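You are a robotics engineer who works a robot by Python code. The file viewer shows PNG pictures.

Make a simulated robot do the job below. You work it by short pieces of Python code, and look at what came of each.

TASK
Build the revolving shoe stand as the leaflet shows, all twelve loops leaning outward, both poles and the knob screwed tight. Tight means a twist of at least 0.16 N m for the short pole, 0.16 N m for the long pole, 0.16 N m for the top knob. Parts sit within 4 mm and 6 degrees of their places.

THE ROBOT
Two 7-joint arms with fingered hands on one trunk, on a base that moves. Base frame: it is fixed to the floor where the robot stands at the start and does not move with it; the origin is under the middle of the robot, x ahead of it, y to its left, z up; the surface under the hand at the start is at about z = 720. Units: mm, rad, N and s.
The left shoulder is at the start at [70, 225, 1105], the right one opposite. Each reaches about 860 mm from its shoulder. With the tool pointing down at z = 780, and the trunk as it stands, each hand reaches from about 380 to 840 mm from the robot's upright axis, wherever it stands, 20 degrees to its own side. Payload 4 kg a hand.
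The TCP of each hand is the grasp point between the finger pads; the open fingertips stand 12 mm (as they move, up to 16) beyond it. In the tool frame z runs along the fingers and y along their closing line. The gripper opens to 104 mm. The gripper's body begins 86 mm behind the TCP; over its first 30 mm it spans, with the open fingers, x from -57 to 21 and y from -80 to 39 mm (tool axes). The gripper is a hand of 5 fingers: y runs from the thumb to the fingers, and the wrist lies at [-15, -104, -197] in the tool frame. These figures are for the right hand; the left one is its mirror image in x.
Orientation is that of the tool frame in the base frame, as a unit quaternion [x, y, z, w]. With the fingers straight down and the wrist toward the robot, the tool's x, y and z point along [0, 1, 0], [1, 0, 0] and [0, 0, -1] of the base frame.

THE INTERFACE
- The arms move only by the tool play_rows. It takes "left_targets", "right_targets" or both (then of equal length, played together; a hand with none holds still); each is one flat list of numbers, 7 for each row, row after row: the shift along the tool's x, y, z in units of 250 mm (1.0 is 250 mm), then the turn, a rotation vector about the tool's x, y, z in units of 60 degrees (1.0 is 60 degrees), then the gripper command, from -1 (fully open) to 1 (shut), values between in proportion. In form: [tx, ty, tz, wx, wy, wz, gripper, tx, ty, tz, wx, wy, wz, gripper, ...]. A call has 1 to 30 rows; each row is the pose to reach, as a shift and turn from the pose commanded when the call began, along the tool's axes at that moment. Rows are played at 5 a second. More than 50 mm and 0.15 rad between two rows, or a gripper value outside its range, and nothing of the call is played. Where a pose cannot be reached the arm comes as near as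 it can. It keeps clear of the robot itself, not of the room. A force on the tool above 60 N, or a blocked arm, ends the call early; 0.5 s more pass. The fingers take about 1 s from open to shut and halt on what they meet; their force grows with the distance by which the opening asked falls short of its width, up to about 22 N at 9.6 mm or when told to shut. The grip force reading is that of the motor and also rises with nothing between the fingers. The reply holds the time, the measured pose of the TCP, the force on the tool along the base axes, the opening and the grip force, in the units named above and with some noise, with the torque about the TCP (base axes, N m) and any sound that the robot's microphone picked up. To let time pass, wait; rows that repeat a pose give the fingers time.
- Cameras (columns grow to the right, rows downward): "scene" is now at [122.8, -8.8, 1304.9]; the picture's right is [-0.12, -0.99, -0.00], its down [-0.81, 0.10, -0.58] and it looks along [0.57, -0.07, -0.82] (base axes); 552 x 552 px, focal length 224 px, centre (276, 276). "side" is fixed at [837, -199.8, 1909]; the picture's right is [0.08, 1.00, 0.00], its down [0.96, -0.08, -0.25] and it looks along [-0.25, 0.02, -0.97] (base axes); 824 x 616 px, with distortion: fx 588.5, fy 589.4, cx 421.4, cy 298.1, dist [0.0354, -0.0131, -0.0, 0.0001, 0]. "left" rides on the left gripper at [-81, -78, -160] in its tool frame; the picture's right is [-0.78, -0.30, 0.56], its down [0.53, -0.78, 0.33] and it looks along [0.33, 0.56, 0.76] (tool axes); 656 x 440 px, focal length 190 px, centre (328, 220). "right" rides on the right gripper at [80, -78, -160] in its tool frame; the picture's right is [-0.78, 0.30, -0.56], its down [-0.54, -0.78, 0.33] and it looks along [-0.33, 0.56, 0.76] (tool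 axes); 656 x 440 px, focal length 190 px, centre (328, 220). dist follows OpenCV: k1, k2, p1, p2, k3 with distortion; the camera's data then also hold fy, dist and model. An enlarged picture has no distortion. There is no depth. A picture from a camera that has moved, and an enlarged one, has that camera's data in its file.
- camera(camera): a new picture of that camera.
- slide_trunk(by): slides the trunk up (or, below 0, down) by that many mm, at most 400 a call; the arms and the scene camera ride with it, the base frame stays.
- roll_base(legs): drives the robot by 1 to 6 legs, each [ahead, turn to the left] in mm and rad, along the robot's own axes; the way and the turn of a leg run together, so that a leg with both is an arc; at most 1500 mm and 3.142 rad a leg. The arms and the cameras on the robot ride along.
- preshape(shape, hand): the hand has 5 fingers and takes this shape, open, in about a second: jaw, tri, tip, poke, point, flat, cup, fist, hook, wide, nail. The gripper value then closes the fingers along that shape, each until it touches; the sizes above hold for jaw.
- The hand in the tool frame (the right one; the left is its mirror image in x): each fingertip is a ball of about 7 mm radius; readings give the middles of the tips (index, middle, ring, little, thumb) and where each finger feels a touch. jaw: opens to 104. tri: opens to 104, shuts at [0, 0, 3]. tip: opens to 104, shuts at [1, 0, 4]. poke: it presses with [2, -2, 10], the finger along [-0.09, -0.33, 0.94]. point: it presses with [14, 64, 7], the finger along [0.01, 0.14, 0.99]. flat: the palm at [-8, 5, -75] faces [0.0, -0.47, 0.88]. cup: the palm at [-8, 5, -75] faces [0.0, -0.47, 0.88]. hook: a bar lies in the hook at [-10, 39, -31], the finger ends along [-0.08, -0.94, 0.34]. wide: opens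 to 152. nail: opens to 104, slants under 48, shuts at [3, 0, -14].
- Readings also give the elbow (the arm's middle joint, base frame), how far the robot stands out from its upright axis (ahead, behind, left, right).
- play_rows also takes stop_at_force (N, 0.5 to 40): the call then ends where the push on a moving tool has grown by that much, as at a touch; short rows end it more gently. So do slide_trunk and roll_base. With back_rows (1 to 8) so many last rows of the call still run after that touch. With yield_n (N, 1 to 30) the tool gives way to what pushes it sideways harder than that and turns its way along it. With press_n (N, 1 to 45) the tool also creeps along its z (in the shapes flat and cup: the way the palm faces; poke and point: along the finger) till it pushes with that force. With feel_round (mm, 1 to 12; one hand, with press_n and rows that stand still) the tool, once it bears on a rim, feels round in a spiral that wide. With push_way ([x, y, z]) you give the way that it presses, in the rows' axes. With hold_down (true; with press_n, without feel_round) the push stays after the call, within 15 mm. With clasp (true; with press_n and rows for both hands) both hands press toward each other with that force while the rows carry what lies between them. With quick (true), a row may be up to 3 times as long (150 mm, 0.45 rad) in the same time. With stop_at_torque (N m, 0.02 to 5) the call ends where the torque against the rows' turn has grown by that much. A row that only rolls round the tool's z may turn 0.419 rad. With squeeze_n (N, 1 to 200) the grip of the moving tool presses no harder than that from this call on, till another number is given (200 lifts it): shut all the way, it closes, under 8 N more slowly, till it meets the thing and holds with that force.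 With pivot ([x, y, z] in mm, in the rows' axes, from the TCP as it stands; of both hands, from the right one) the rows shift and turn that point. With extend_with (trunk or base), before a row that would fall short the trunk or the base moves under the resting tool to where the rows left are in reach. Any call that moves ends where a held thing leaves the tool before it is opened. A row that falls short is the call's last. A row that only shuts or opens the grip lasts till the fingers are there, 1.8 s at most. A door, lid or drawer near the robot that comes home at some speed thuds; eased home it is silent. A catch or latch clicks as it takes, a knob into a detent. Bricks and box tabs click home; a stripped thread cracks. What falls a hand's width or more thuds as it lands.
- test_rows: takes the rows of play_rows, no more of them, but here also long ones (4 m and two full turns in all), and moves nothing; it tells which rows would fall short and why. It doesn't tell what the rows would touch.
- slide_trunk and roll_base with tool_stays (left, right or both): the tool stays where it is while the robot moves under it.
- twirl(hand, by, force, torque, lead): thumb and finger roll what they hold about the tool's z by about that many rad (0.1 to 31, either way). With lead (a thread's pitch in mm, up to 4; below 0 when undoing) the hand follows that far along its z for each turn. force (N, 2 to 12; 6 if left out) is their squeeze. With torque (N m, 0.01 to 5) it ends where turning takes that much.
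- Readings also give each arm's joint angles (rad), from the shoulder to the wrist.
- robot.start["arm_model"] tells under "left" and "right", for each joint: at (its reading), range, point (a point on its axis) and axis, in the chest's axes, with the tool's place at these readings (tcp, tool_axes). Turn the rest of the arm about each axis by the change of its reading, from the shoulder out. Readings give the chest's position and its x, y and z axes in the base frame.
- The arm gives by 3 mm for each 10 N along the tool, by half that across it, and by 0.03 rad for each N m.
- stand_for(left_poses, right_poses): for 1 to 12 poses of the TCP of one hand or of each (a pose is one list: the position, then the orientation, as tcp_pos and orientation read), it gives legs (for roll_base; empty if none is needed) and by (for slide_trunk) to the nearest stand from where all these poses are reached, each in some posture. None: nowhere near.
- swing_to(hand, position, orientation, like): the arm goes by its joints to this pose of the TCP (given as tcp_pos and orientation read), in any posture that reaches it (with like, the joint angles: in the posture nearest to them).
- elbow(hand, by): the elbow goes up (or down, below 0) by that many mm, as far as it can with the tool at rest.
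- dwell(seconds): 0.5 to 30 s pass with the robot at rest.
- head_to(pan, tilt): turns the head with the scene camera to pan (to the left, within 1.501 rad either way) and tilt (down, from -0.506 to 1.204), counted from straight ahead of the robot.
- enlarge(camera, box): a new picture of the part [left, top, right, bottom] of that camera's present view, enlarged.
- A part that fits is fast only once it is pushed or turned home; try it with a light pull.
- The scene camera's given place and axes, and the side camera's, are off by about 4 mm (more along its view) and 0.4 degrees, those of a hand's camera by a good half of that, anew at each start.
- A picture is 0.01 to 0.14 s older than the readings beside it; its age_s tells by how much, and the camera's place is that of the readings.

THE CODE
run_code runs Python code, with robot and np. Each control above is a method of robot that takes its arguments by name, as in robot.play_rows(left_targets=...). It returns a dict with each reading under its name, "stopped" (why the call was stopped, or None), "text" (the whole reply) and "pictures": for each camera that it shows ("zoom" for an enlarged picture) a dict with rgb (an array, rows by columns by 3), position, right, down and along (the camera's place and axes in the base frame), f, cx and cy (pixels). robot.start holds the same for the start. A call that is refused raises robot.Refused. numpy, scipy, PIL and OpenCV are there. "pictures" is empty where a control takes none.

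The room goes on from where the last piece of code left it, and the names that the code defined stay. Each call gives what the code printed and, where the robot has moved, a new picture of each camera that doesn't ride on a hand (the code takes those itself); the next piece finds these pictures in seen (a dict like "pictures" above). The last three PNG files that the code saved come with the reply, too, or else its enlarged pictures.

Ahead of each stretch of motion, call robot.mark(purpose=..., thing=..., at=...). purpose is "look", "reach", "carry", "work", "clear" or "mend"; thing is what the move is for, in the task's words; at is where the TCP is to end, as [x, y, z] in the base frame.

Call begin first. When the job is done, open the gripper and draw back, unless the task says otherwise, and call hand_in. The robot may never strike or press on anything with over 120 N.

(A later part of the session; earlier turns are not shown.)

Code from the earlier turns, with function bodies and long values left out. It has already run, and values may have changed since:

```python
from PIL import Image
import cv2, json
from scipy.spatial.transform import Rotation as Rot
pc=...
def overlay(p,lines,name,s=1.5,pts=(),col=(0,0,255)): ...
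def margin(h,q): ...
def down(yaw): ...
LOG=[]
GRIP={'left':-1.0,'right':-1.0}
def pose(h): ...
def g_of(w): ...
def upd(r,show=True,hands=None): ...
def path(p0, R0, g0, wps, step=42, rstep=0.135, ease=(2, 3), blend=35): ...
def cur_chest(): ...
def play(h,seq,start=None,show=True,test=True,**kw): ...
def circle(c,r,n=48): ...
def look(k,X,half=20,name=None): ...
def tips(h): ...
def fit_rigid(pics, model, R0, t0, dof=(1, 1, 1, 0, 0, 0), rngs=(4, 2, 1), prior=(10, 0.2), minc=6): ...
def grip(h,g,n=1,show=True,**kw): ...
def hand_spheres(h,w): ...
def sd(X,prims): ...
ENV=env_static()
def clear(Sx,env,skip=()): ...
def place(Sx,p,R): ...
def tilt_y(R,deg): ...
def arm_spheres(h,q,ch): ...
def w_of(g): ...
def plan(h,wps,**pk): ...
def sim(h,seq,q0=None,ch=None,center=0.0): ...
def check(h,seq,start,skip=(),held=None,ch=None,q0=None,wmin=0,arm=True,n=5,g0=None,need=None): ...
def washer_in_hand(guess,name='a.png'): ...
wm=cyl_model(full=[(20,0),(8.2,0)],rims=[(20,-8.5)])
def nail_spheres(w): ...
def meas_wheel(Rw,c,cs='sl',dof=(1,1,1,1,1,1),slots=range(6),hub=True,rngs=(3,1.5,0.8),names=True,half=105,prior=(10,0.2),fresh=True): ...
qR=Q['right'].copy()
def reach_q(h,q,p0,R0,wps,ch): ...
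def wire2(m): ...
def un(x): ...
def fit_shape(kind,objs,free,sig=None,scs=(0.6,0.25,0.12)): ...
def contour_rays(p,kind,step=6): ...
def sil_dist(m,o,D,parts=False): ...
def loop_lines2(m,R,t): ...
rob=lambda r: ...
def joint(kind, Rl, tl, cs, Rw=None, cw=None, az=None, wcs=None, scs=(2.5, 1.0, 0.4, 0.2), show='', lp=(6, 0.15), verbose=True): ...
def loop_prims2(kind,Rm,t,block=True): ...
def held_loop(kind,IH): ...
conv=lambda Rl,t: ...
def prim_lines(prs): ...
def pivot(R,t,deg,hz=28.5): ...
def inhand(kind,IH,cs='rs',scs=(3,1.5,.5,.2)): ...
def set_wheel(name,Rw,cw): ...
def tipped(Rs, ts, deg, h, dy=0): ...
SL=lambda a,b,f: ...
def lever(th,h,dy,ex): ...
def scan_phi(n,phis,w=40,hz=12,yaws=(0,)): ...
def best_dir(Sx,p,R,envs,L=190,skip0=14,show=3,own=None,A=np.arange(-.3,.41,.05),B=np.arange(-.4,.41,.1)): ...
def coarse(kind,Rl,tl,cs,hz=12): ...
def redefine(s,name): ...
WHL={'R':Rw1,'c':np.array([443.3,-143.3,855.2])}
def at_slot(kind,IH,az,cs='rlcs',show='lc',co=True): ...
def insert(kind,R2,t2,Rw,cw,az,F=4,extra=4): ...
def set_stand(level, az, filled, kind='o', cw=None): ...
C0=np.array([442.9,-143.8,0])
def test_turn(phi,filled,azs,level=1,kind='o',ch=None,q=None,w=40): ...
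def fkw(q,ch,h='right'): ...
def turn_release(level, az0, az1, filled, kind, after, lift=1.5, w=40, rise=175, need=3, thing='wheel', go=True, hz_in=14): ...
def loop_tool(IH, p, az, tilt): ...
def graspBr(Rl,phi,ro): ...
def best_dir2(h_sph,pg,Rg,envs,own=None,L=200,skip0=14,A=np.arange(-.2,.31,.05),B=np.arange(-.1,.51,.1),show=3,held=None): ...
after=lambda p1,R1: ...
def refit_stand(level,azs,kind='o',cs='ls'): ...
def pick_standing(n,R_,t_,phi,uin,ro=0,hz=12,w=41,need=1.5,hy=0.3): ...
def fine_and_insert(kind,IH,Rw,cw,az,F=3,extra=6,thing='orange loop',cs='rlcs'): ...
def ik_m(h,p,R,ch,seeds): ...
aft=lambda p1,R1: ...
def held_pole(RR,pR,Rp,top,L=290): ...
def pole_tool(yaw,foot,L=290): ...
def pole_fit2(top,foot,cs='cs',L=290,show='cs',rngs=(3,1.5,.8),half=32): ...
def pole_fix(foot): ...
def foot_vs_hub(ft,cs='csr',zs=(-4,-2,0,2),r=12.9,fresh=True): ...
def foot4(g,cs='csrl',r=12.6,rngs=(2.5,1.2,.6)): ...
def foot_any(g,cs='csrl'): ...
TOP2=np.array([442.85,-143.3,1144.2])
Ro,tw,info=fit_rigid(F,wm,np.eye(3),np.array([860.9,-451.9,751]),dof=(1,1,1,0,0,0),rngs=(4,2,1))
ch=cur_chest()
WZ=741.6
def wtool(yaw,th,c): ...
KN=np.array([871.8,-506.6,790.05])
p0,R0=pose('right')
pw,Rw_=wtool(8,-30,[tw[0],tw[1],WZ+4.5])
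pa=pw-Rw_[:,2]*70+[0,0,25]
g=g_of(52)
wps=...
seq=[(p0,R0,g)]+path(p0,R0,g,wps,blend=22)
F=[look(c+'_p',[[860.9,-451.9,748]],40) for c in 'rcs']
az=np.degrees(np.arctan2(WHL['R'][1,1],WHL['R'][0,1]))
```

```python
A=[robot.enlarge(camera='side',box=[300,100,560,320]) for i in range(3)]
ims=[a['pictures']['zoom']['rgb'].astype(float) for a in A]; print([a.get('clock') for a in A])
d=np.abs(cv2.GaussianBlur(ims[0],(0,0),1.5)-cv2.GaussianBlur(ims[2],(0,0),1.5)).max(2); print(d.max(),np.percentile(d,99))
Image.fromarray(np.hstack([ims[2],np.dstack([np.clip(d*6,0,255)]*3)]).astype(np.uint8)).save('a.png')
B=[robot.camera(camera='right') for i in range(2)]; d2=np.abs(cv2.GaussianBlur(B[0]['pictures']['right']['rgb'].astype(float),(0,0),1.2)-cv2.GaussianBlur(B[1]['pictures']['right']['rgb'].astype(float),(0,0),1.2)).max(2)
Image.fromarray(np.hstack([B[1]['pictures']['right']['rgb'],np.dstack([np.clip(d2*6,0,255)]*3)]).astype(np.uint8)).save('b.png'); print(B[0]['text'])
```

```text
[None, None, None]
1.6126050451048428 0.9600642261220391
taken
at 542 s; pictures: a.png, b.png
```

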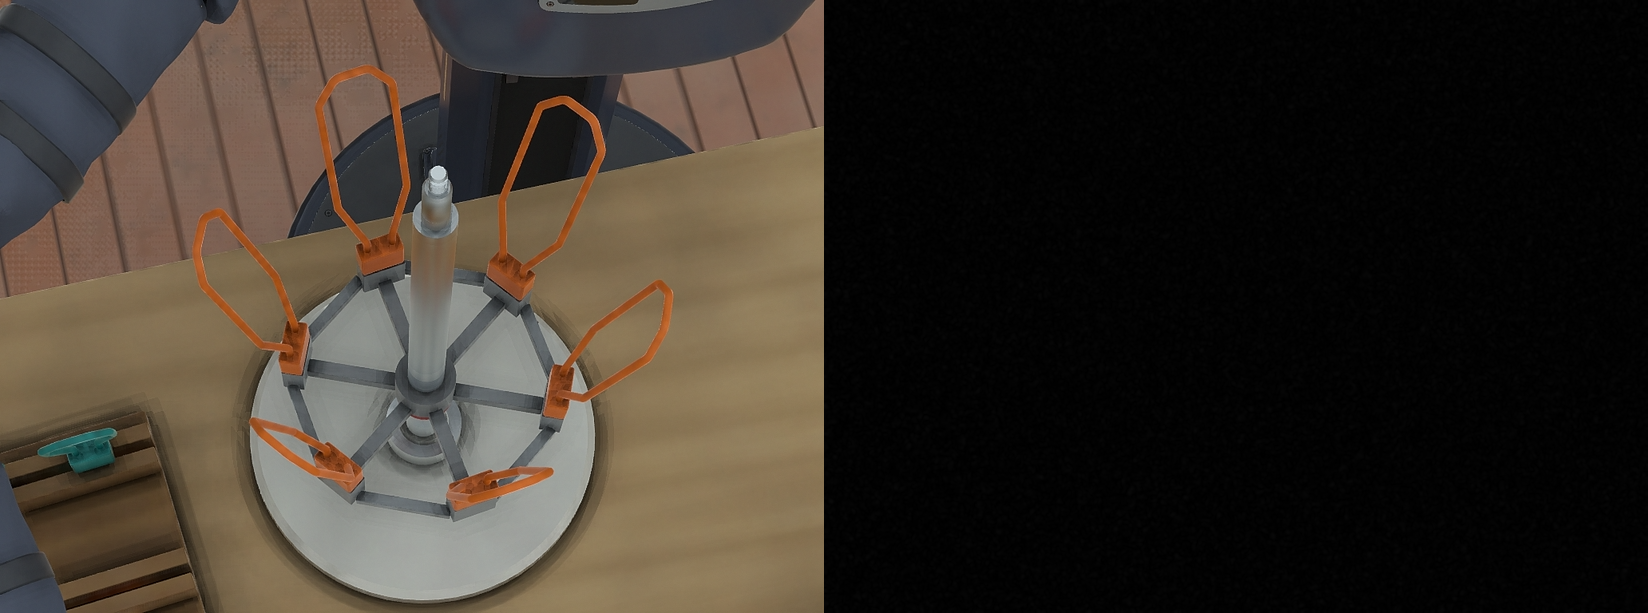

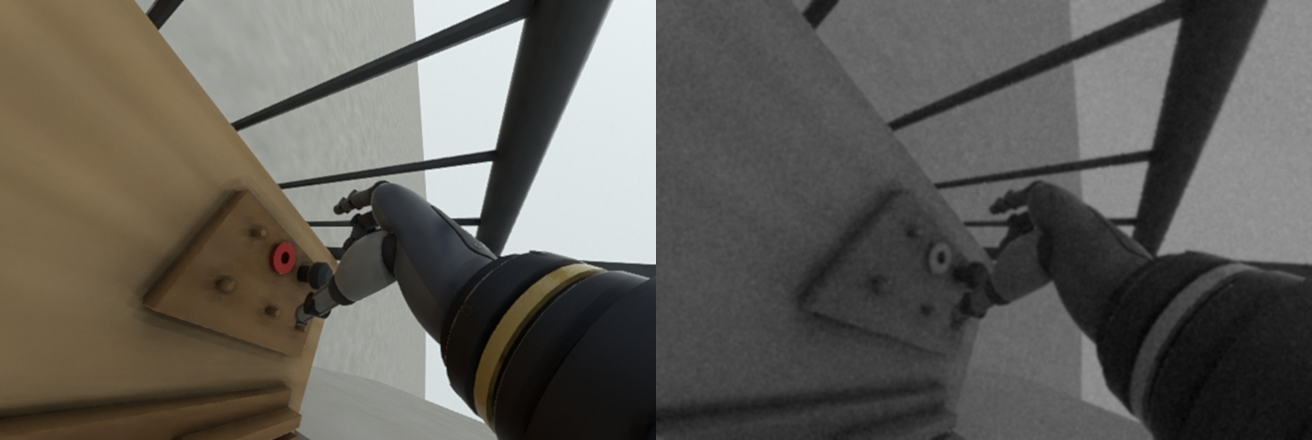

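```python
tw=np.array([860.95,-452.2,751.07]); CP=np.array([1.5,-0.5,-12.5])
def wtool2(yaw,th,c): R=tilt_y(down(yaw),th); return np.array(c)-R@CP,R
pw,Rw_=wtool2(8,-30,[tw[0],tw[1],WZ+7])
seq,s0=plan('right',[(pw+[0,8,40],Rw_,g_of(54)),(pw+[0,0,12],None,g_of(50))],step=22,ease=(1,3))
print([clear(place(nail_spheres(w_of(g)),p,R),ENV,('board','table'))[0] for p,R,g in seq+[(pw,Rw_,g_of(50))]])
r=play('right',seq,s0)
pR,RR=pose('right'); look('r_p',[tw],45); Ro,t_,info=fit_rigid([pc['r_p']],wm,np.eye(3),tw,dof=(1,1,0,0,0,0),rngs=(4,2,1)); print(t_,info,'contact pt - washer',pR+RR@CP-t_, tips('right')[[0,4]]-t_)
look('c_k',[tw+[0,-15,15]],50,'a.png'); overlay(pc['r_p'],circle(t_,20)+circle(t_,8.2),'b.png',1.5)
```

```text
[(37.5, 'rail'), (47.0, 'rail'), (34.3, 'knob'), (22.1, 'knob'), (15.3, 'knob'), (12.0, 'knob'), (5.0, 'knob')]
t 546.2 stopped: None
   right_tcp_pos: [863.0, -460.1, 751.1]
   right_contact_force: [-0.4, -0.1, 0.3]
   right_wrist_torque: [0.02, -0.03, 0.01]
   right_width: 50.7
   right_finger_force: 0.0
   right_fingertips: [[0.2, 31.7, -12.2], [-8.9, -3.8, -46.5], [-25.7, -7.8, -54.9], [-35.8, -8.3, -62.0], [0.7, -33.0, -12.2]]
   right_joint angles: [1.276, 0.731, -1.621, 0.92, 0.789, -0.7, 0.346]
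   right joints allow a turn about the tool's z of: [1.222, -0.698]
[ 859.78 -450.48  751.07] {'n': [70], 'inl': 0.89, 'med': 0.07} contact pt - washer [ 1.15 -2.61  9.49] [[ 33.24   0.4    9.87]
 [-30.95  -7.77   9.65]]
at 546 s; pictures: scene, side, a.png, b.png
```

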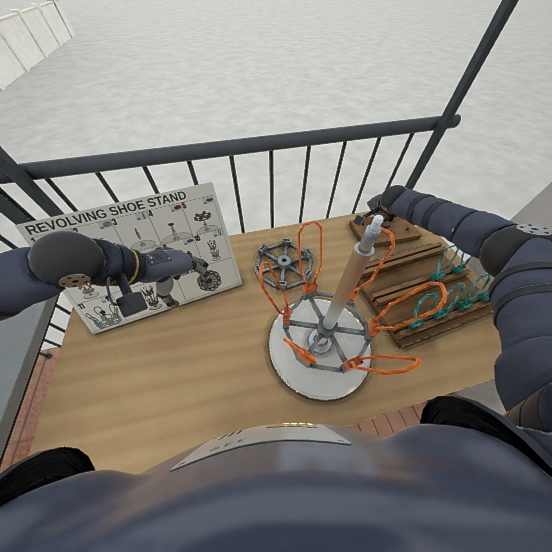

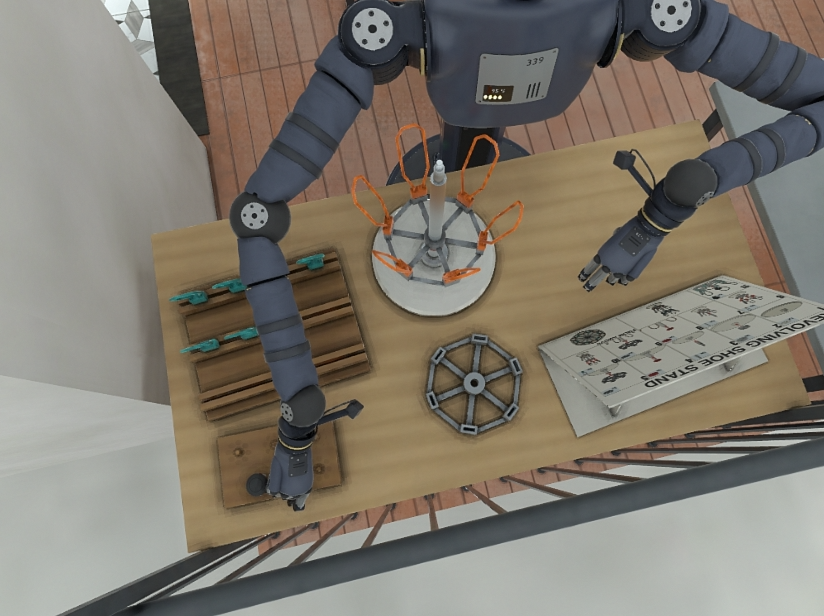

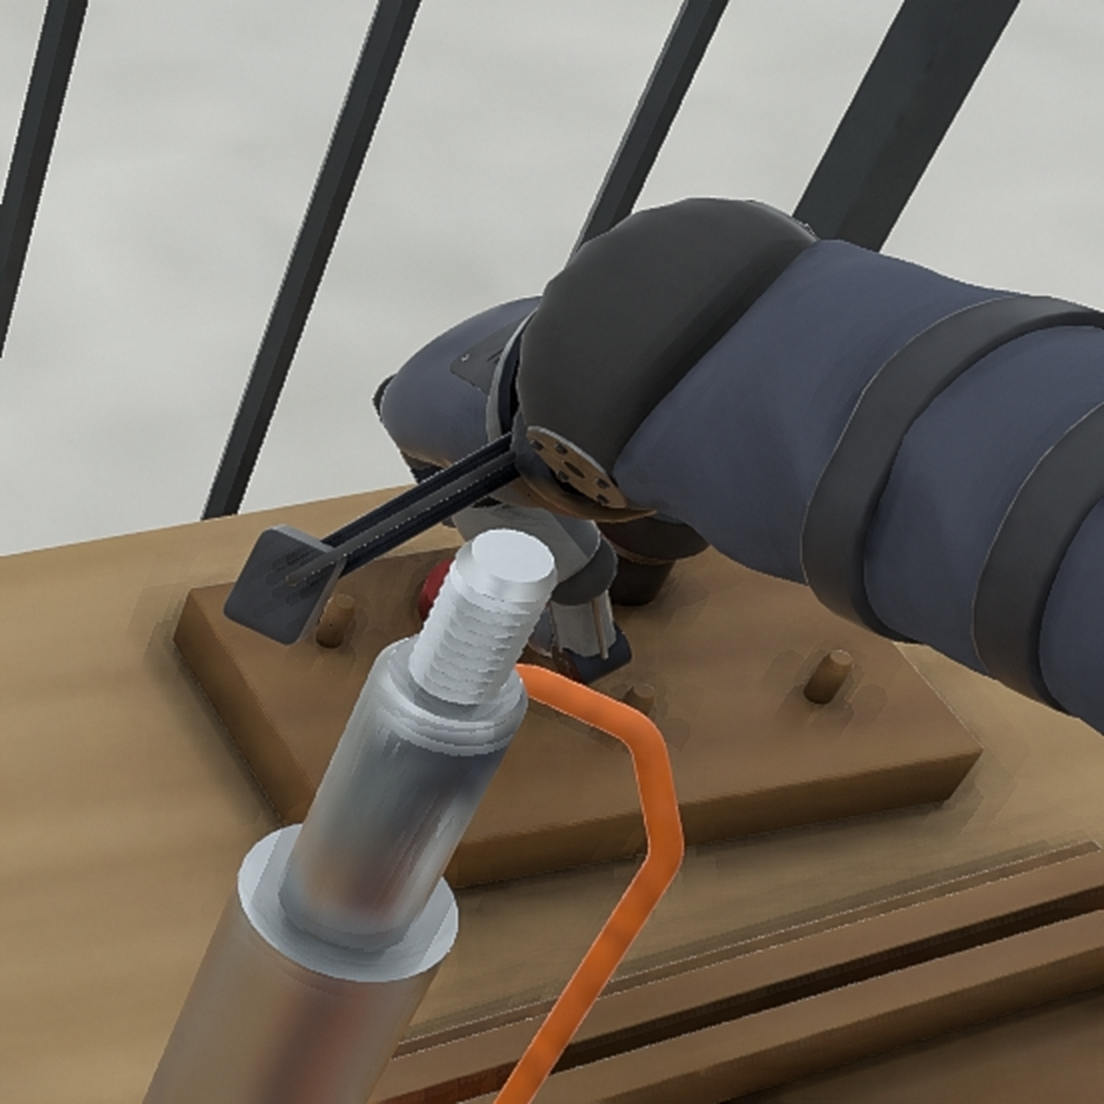

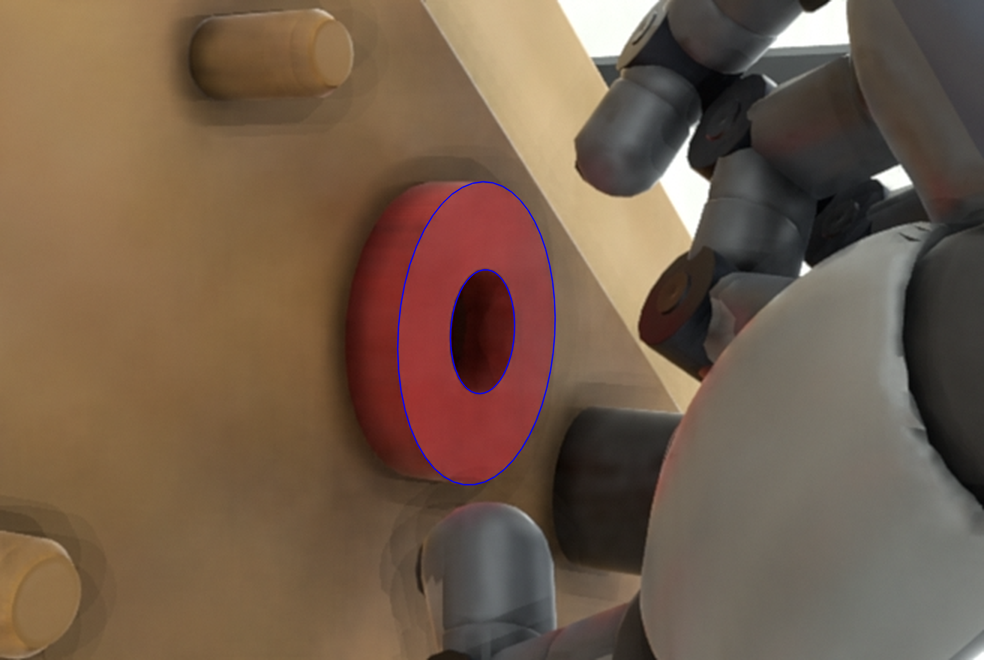

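```python
pR,RR=pose('right'); g=GRIP['right']
r=play('right',[(pR+[-0.2,0.7,-h],RR,g) for h in (4,8,10.5,12.5,14,15.5)],(pR,RR),stop_at_force=2); print(pose('right')[0]-pR)
```

```text
t 547.6 stopped: stopped in row 5 (right hand): the force on the tool changed by as much as was asked; the commanded pose now lies on the row's line, as far along as the tool got
   right_tcp_pos: [861.8, -457.6, 742.9]
   right_contact_force: [-0.4, -0.1, 0.8]
   right_wrist_torque: [0.04, 0.02, 0.03]
   right_width: 50.5
   right_finger_force: 0.2
   right_fingertips: [[0.2, 31.7, -12.2], [-8.9, -3.8, -46.5], [-25.7, -7.8, -54.9], [-35.8, -8.3, -62.0], [0.3, -32.3, -13.2]]
   right_touch: [-, -, -, -, [6.0, -28.6, -5.0]]
   right_joint angles: [1.258, 0.717, -1.618, 0.899, 0.78, -0.684, 0.353]
   right joints allow a turn about the tool's z of: [1.222, -0.698]
   stopped in row 5 (right hand): the force on the tool changed by as much as was asked; the commanded pose now lies on the row's line, as far along as the tool got
[-0.86  0.3  -8.8 ]
at 548 s; pictures: scene, side
```

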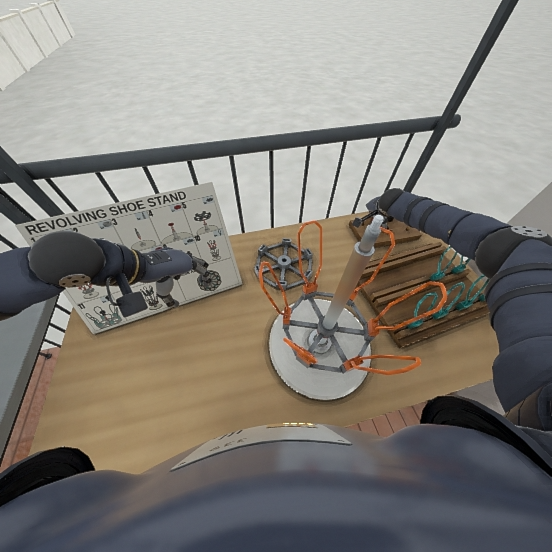

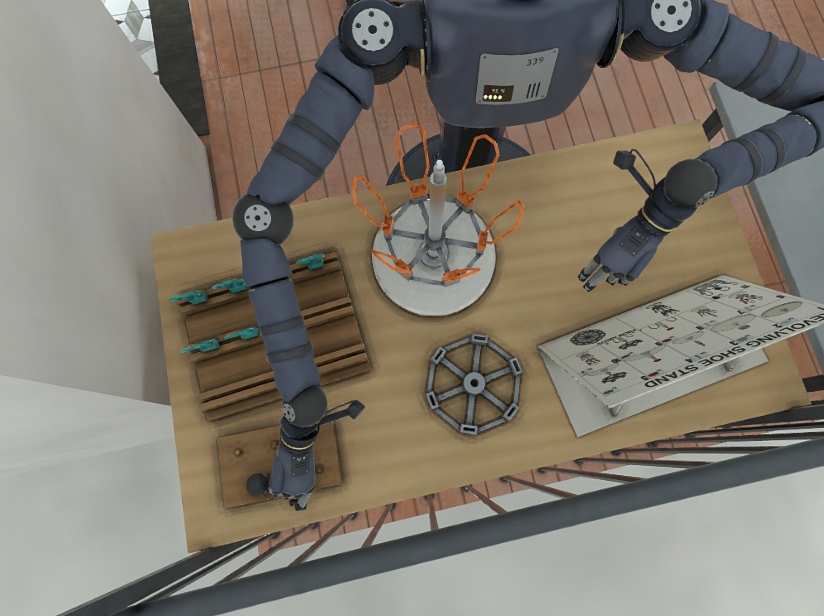

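```python
pR,RR=pose('right'); c0=pR+RR@CP; print(c0); res=[]
for dx in (-15,-22,-30,-38):
  for dy in (5,12,20,28):
    for yw in (-30,-20,-10,0):
        c1=c0+[dx,dy,-1.5]; worst=(99,)
        for f in np.linspace(0.25,1,7):
            ft_=min(1,f*1.25); p,R=wtool2(8+(yw-8)*f,-30+39*f**1.5,c0+(c1-c0)*ft_); worst=min(worst,clear(place(nail_spheres(40 if f<1 else 48),p,R),ENV,('board','table'))[0])
        wc=float(sd(np.array([c1]),ENV['pegs'])[0])-20
        res.append((min(worst[0],wc),dx,dy,yw,worst,round(wc,1)))
res.sort(key=lambda x:-x[0]); [print(x) for x in res[:12]]
```

```text
[ 860.08 -452.8   751.77]
(9.4, -30, 28, 0, (9.4, 'knob'), 12.0)
(9.2, -38, 28, 0, (9.2, 'pegs'), 9.7)
(7.1, -38, 20, 0, (7.1, 'knob'), 15.1)
(5.8, -22, 28, 0, (5.8, 'knob'), 7.1)
(5.4, -30, 20, -10, (5.4, 'knob'), 18.2)
(4.7, -38, 20, -10, (4.7, 'pegs'), 15.1)
(4.5, -30, 20, -20, (4.5, 'knob'), 18.2)
(4.3, -38, 20, -20, (4.3, 'pegs'), 15.1)
(4.1, -38, 28, -10, (4.1, 'pegs'), 9.7)
(3.9, -15, 28, 0, (3.9, 'knob'), 4.0)
(3.5, -30, 28, -10, (3.5, 'pegs'), 12.0)
(3.5, -38, 12, 0, (3.5, 'knob'), 18.4)
at 548 s; pictures: none, as the robot has not moved
```

```python
c1=c0+[-32,26,0]; yw=-2; seq=[]
for f in (0.05,0.15,0.28,0.42,0.56,0.7,0.82,0.93,1):
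    p,R=wtool2(8+(yw-8)*f,-30+39*f**1.35,c0+(c1-c0)*min(1,f*1.2)+[0,0,0.3]); seq.append((p,R,1))
D=Rot.from_matrix(RR@tilt_y(down(8),-30).T); print(np.degrees(D.as_rotvec()))
qs,es=sim('right',seq); print([clear(place(nail_spheres(38),p,R),ENV,('board','table'))[0] for p,R,g in seq]); print(es.max(),[clear(arm_spheres('right',q,cur_chest()),ENV)[0] for q in qs[::2]],margin('right',qs[-1]).min(),[round(np.linalg.norm(Rot.from_matrix(a[1].T@b[1]).as_rotvec()),3) for a,b in zip(seq,seq[1:])])
robot.mark(purpose='work',thing='red washer',at=seq[-1][0].tolist())
r=grip('right',1,squeeze_n=4)
```

```text
[-0.07  0.12 -0.31]
[(7.3, 'knob'), (7.9, 'knob'), (7.6, 'knob'), (7.9, 'knob'), (9.4, 'knob'), (11.9, 'knob'), (11.8, 'pegs'), (11.1, 'pegs'), (9.7, 'knob')]
0.00020331284617657928 [(33.1, 'S4'), (38.6, 'S4'), (46.3, 'S4'), (53.3, 'S4'), (46.5, 'T5')] 0.8408433137846727 [np.float64(0.044), np.float64(0.073), np.float64(0.092), np.float64(0.103), np.float64(0.112), np.float64(0.102), np.float64(0.098), np.float64(0.065)]
t 548.9 stopped: None
   right_tcp_pos: [861.8, -457.6, 742.6]
   right_contact_force: [0.4, 0.2, 1.8]
   right_mean force: [-0.05, 0.06, 0.5]
   right_wrist_torque: [0.01, 0.04, 0.0]
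   right_width: 33.9
   right_finger_force: 4.0
   right_fingertips: [[1.4, 22.6, -14.2], [-8.4, -4.1, -50.3], [-24.9, -6.5, -57.7], [-36.0, -8.0, -65.1], [1.2, -25.9, -14.8]]
   right_touch: [[0.8, 18.2, -11.2], -, -, -, [4.0, -20.5, -12.9]]
   right_joint angles: [1.258, 0.717, -1.618, 0.899, 0.778, -0.684, 0.354]
   right joints allow a turn about the tool's z of: [1.222, -0.698]
at 549 s; pictures: scene, side
```

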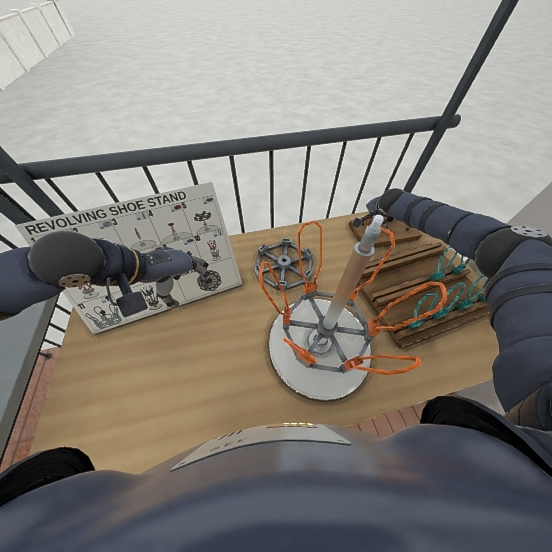

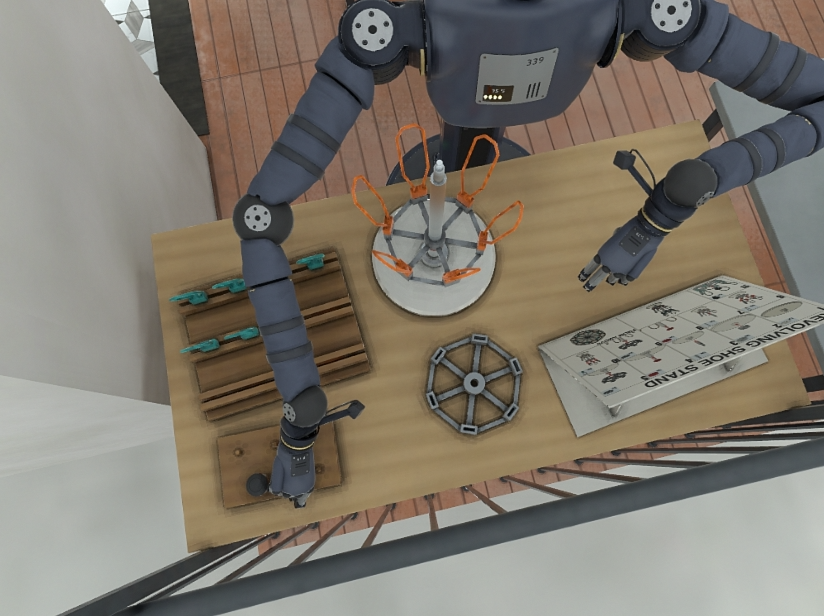

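```python
seq=[(p+[0,0,0.8*min(1,(i+1)/2)],R,g) for i,(p,R,g) in enumerate(seq)]
pR,RR=pose('right'); r=play('right',seq,(pR,RR),stop_at_force=4)
Ro,to,ih=washer_in_hand(np.array([1.5,-1,-12.5]),'b.png'); look('c_k',[to+[0,-10,10]],50,'a.png')
```

```text
t 551.6 stopped: None
   right_tcp_pos: [828.6, -424.9, 742.7]
   right_contact_force: [-0.1, -1.0, 2.9]
   right_wrist_torque: [0.04, 0.03, 0.04]
   right_width: 31.1
   right_finger_force: 3.4
   right_fingertips: [[2.3, 21.7, -12.7], [-8.2, -3.0, -55.3], [-25.1, -5.7, -62.0], [-35.6, -5.4, -68.4], [2.7, -25.0, -14.5]]
   right_touch: [[-0.4, 17.1, -8.9], -, -, -, [2.2, -19.2, -8.1]]
   right_joint angles: [1.126, 0.848, -1.311, 0.89, 1.541, -0.665, 0.028]
   right joints allow a turn about the tool's z of: [1.571, -0.524]
[ 829.69 -422.9   750.67] [-0.01  0.01  1.  ] in hand [ 4.85 -0.44 -8.98] {'n': [62], 'inl': 0.92, 'med': 0.08}
at 552 s; pictures: scene, side, b.png, a.png
```

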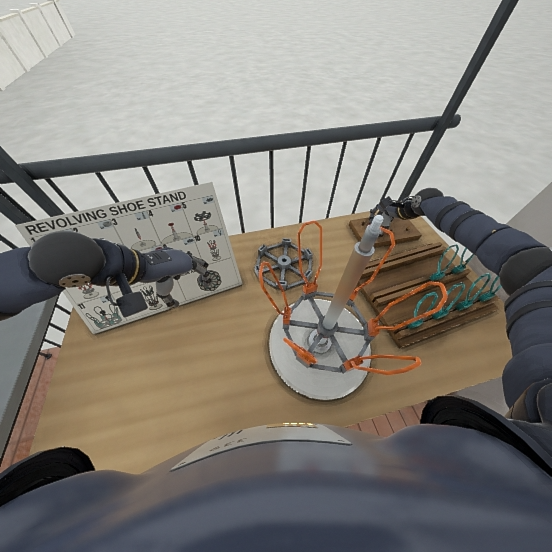

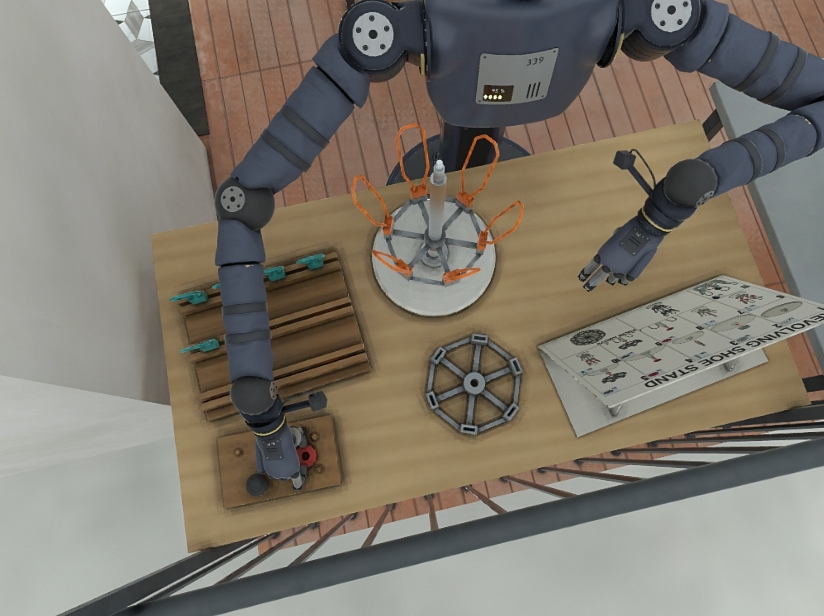

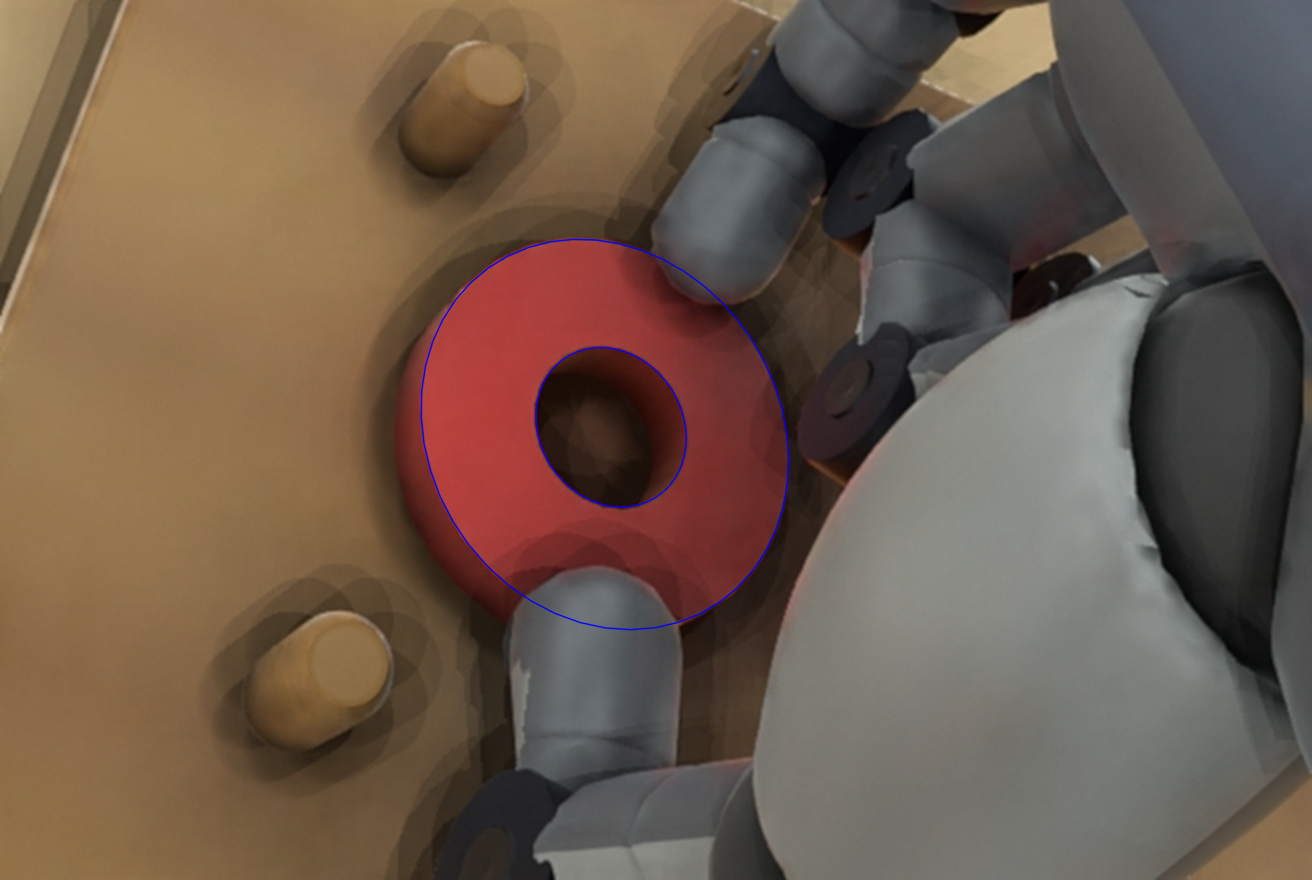

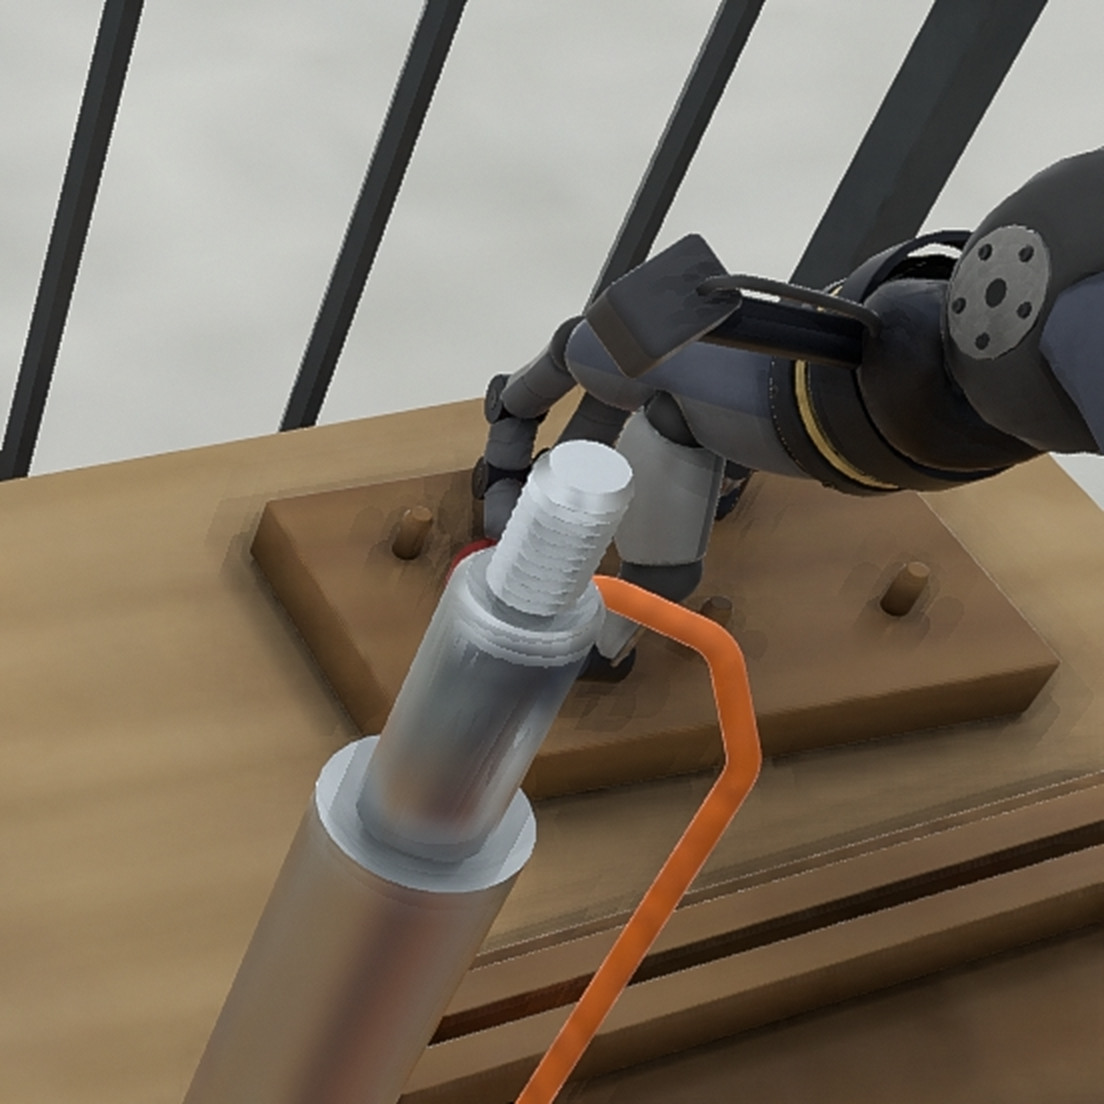

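```python
pR,RR=pose('right'); d=to-(pR+RR@[2.4,-0.8,-13.5]); print(d); g=g_of(49)
robot.mark(purpose='reach',thing='red washer',at=(pR+d).tolist())
r=play('right',[(pR,RR,g),(pR+[d[0],d[1],-1],RR,g),(pR+[d[0],d[1],-2.5],RR,g)],(pR,RR),show=False); print(r['right_width'],r['right_contact_force'],r.get('right_touch'))
pw_=(RR.T@[0,0,-1.]).tolist()
r=upd(robot.play_rows(right_targets=[0,0,0,0,0,0,g]*3,press_n=3,push_way=pw_),True,['right']); print(pose('right')[0]-pR)
```

```text
[ 0.5   3.12 -4.07]
49.3 [0.6, 0.9, 1.2] [None, None, None, None, [-2.7, -26.7, -5.6]]
t 554.2 stopped: None
   right_tcp_pos: [829.0, -421.3, 738.7]
   right_contact_force: [-0.3, -0.4, 3.0]
   right_mean force: [-0.75, -0.15, 2.45]
   right_wrist_torque: [-0.01, 0.07, 0.02]
   right_width: 49.2
   right_finger_force: 0.1
   right_fingertips: [[0.6, 31.8, -13.2], [-8.6, -4.0, -47.5], [-25.1, -6.6, -55.2], [-36.1, -7.3, -61.9], [1.2, -32.0, -13.5]]
   right_touch: [-, -, -, -, [-3.1, -27.3, -5.8]]
   right_joint angles: [1.124, 0.836, -1.312, 0.878, 1.539, -0.674, 0.03]
   right joints allow a turn about the tool's z of: [1.571, -0.524]
[-0.26  3.85 -2.4 ]
at 554 s; pictures: scene, side
```

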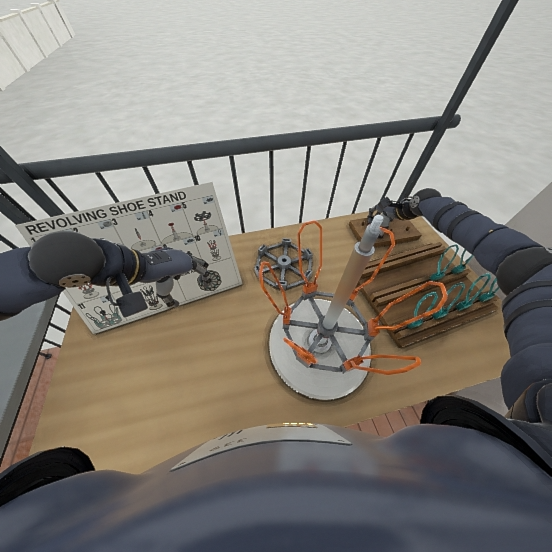

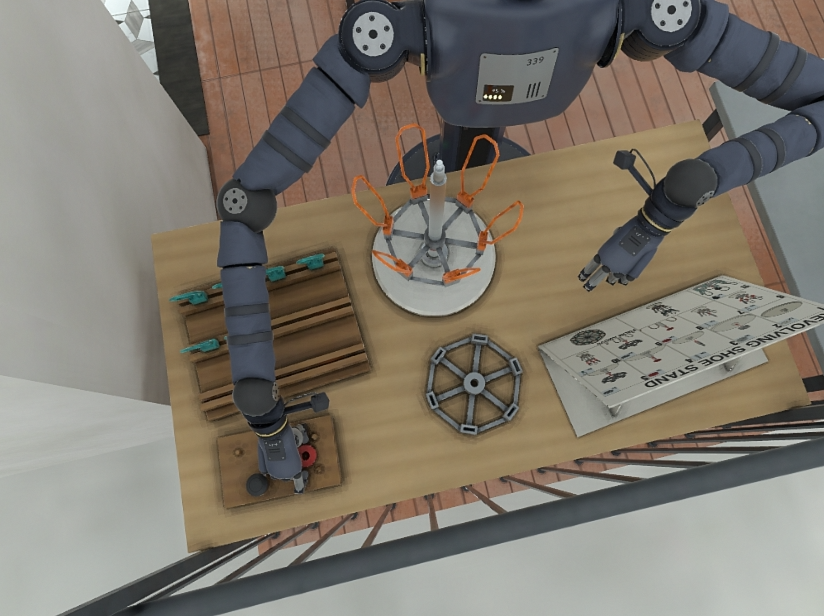

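```python
r=upd(robot.play_rows(right_targets=[0,0,0,0,0,0,1.0]*3,press_n=3,push_way=pw_,squeeze_n=6),True,['right']); GRIP['right']=1
Ro,to,ih=washer_in_hand(np.array([2.4,-1,-13.5]),'b.png')
```

```text
t 556.1 stopped: None
   right_tcp_pos: [828.9, -421.8, 737.2]
   right_contact_force: [-1.8, -0.2, 4.8]
   right_mean force: [-0.97, -0.23, 3.71]
   right_wrist_torque: [-0.01, 0.03, 0.04]
   right_width: 32.5
   right_finger_force: 5.7
   right_fingertips: [[1.9, 23.7, -13.9], [-9.2, -4.2, -56.1], [-23.4, -7.2, -63.0], [-35.3, -7.1, -69.1], [2.4, -25.0, -15.6]]
   right_touch: [[0.2, 17.9, -13.4], -, -, -, [0.7, -21.9, -11.1]]
   right_joint angles: [1.121, 0.834, -1.309, 0.874, 1.541, -0.668, 0.024]
   right joints allow a turn about the tool's z of: [1.571, -0.524]
[ 827.61 -422.07  751.63] [-0.    0.01  1.  ] in hand [  2.86  -0.09 -14.57] {'n': [58], 'inl': 0.95, 'med': 0.08}
at 556 s; pictures: scene, side, b.png
```

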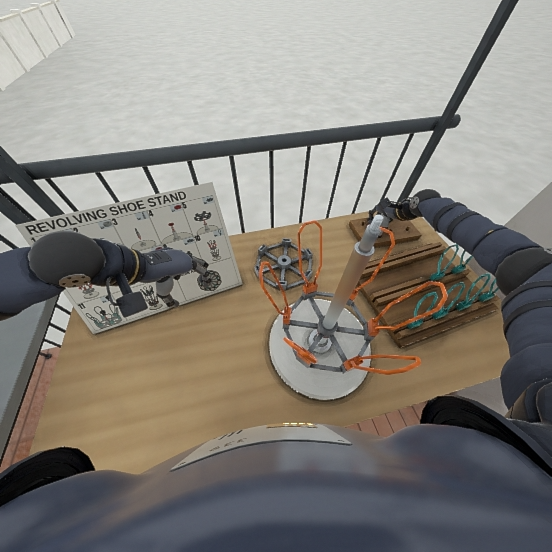

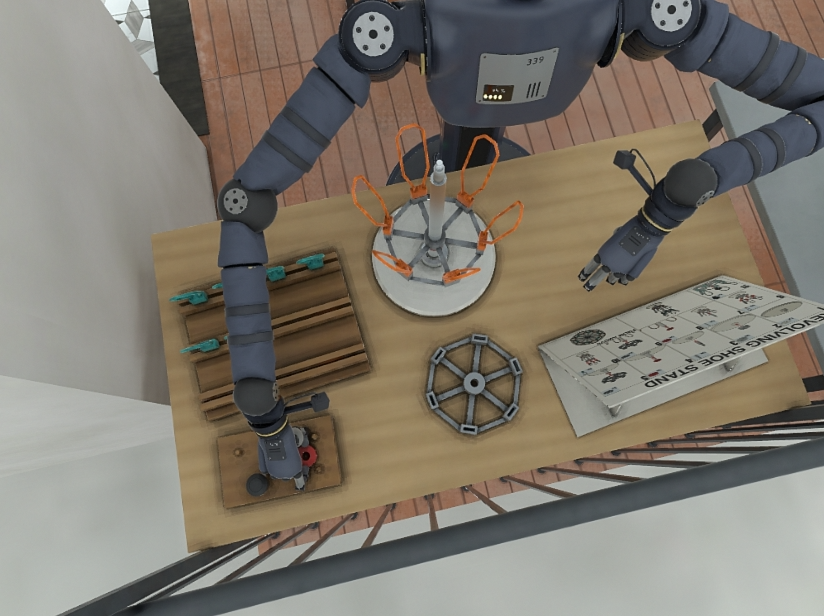

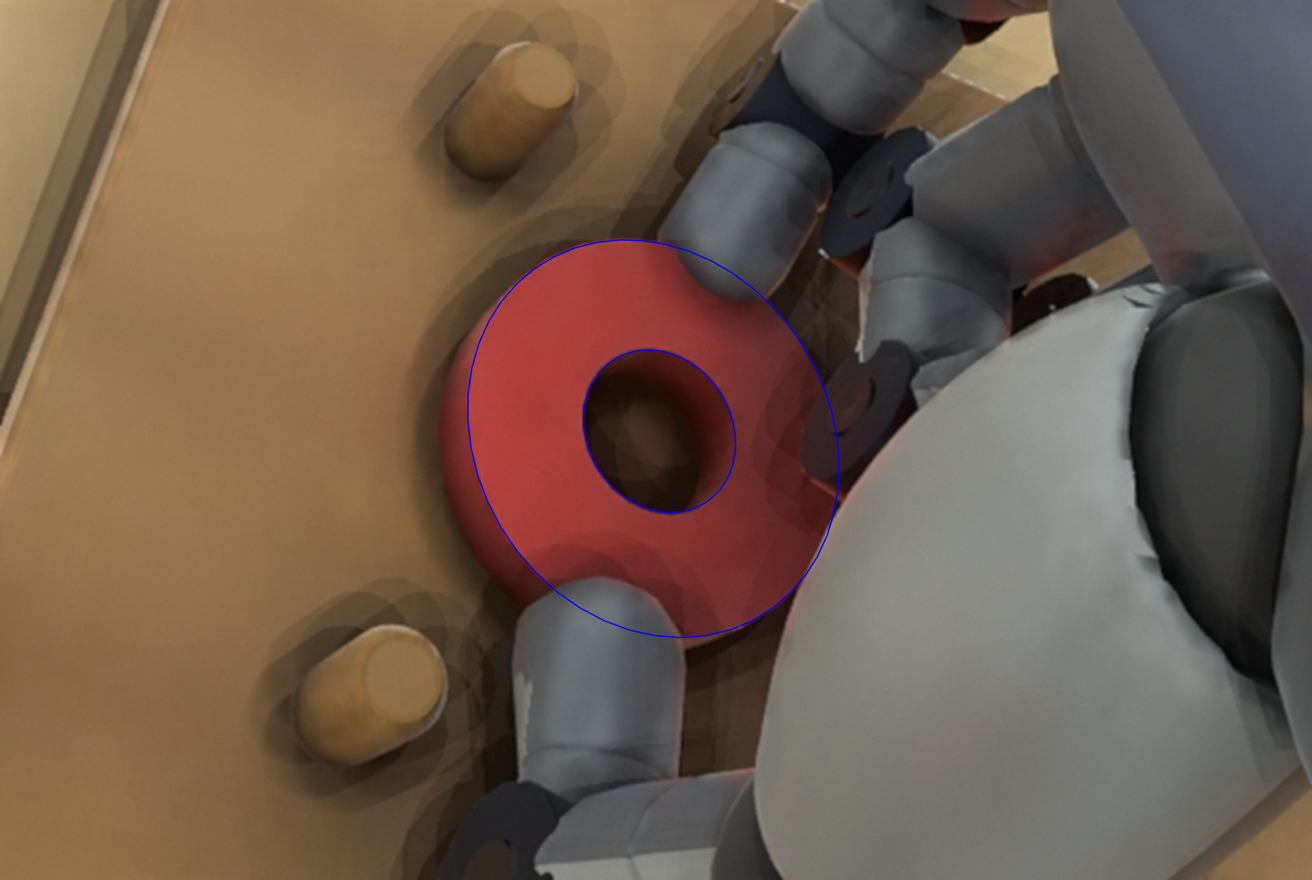

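```python
pR,RR=pose('right'); robot.mark(purpose='carry',thing='red washer',at=(TOP2+[0,0,-25]).tolist())
r=play('right',[(pR+[0,0,h],RR,1) for h in (4,12,20,26)],(pR,RR))
Ro,to,ih=washer_in_hand(ih,'b.png'); pR,RR=pose('right'); print('normal in tool',RR.T@Ro[:,2])
```

```text
t 557.3 stopped: None
   right_tcp_pos: [828.0, -420.6, 761.3]
   right_contact_force: [0.7, -0.2, -0.7]
   right_wrist_torque: [-0.03, 0.01, 0.03]
   right_width: 31.7
   right_finger_force: 5.8
   right_fingertips: [[1.9, 22.2, -14.3], [-9.4, -3.5, -58.0], [-25.5, -4.7, -65.2], [-37.0, -5.8, -70.4], [2.4, -25.0, -15.6]]
   right_touch: [[0.6, 18.6, -9.8], -, -, -, [-1.0, -19.4, -8.3]]
   right_joint angles: [1.155, 0.867, -1.307, 0.935, 1.508, -0.71, 0.075]
   right joints allow a turn about the tool's z of: [1.571, -0.524]
[ 829.17 -422.12  771.81] [-0.13  0.06  0.99] in hand [  2.68  -0.67 -11.63] {'n': [61], 'inl': 0.9, 'med': 0.06}
normal in tool [ 0.21 -0.14 -0.97]
at 557 s; pictures: scene, side, b.png
```

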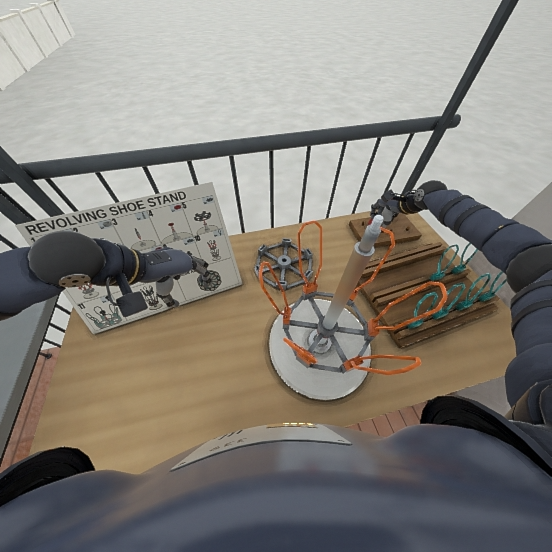

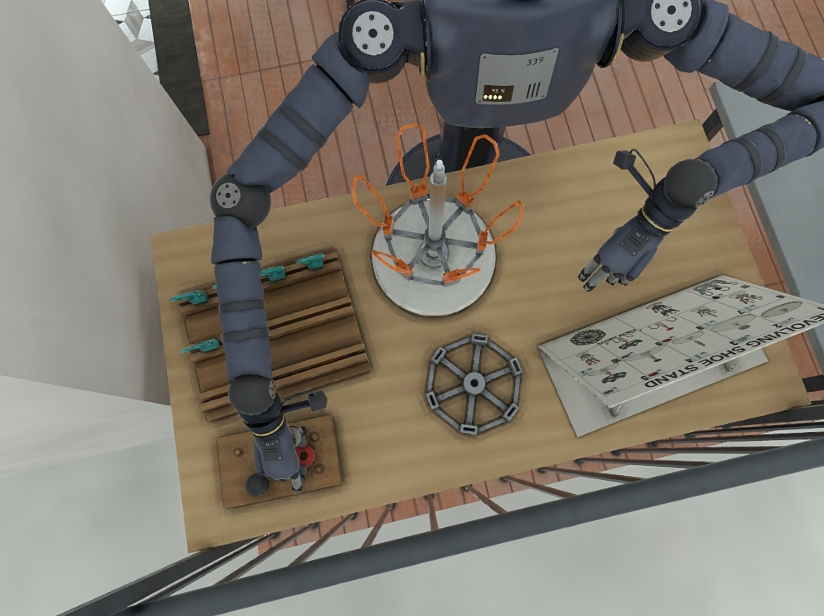

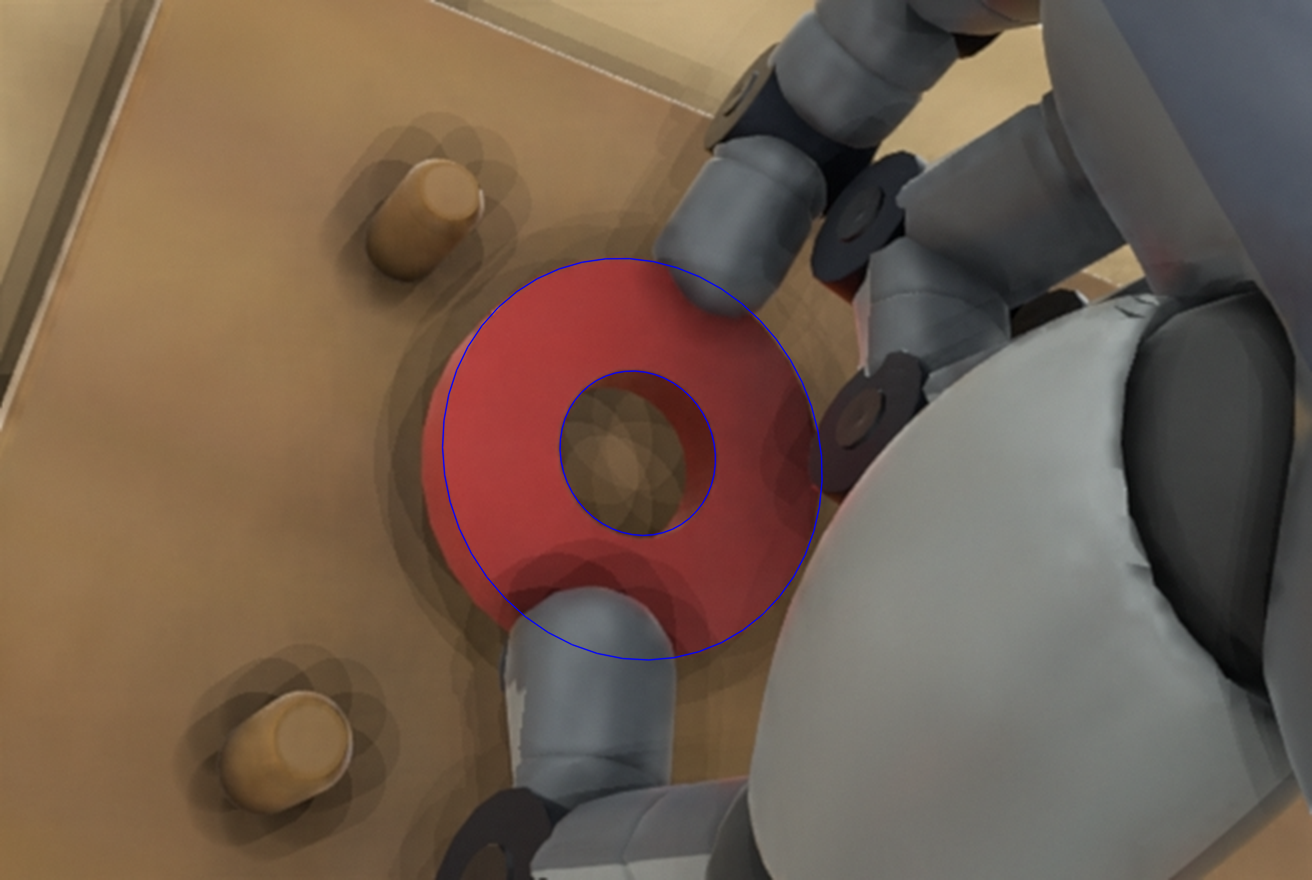

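```python
r=upd(robot.dwell(seconds=2.0),False); print(r['right_width'],r['right_finger_force'],r['right_fingertips'],r.get('right_touch'))
Ro,to,ih=washer_in_hand(ih,'b.png'); pR,RR=pose('right'); print('normal in tool',RR.T@Ro[:,2])
look('l_p',[to],35,'a.png'); look('s_p',[to],35,'c.png')
```

```text
31.7 5.9 [[1.9, 22.2, -14.3], [-9.4, -3.5, -58.0], [-25.5, -4.7, -65.2], [-37.0, -5.8, -70.4], [2.4, -25.0, -15.6]] [[0.1, 18.4, -10.7], None, None, None, [-0.3, -19.1, -8.6]]
[ 829.01 -422.02  771.4 ] [-0.13  0.06  0.99] in hand [  2.78  -0.77 -11.83] {'n': [59], 'inl': 0.92, 'med': 0.06}
normal in tool [ 0.22 -0.14 -0.97]
at 559 s; pictures: scene, side, b.png, a.png, c.png
```

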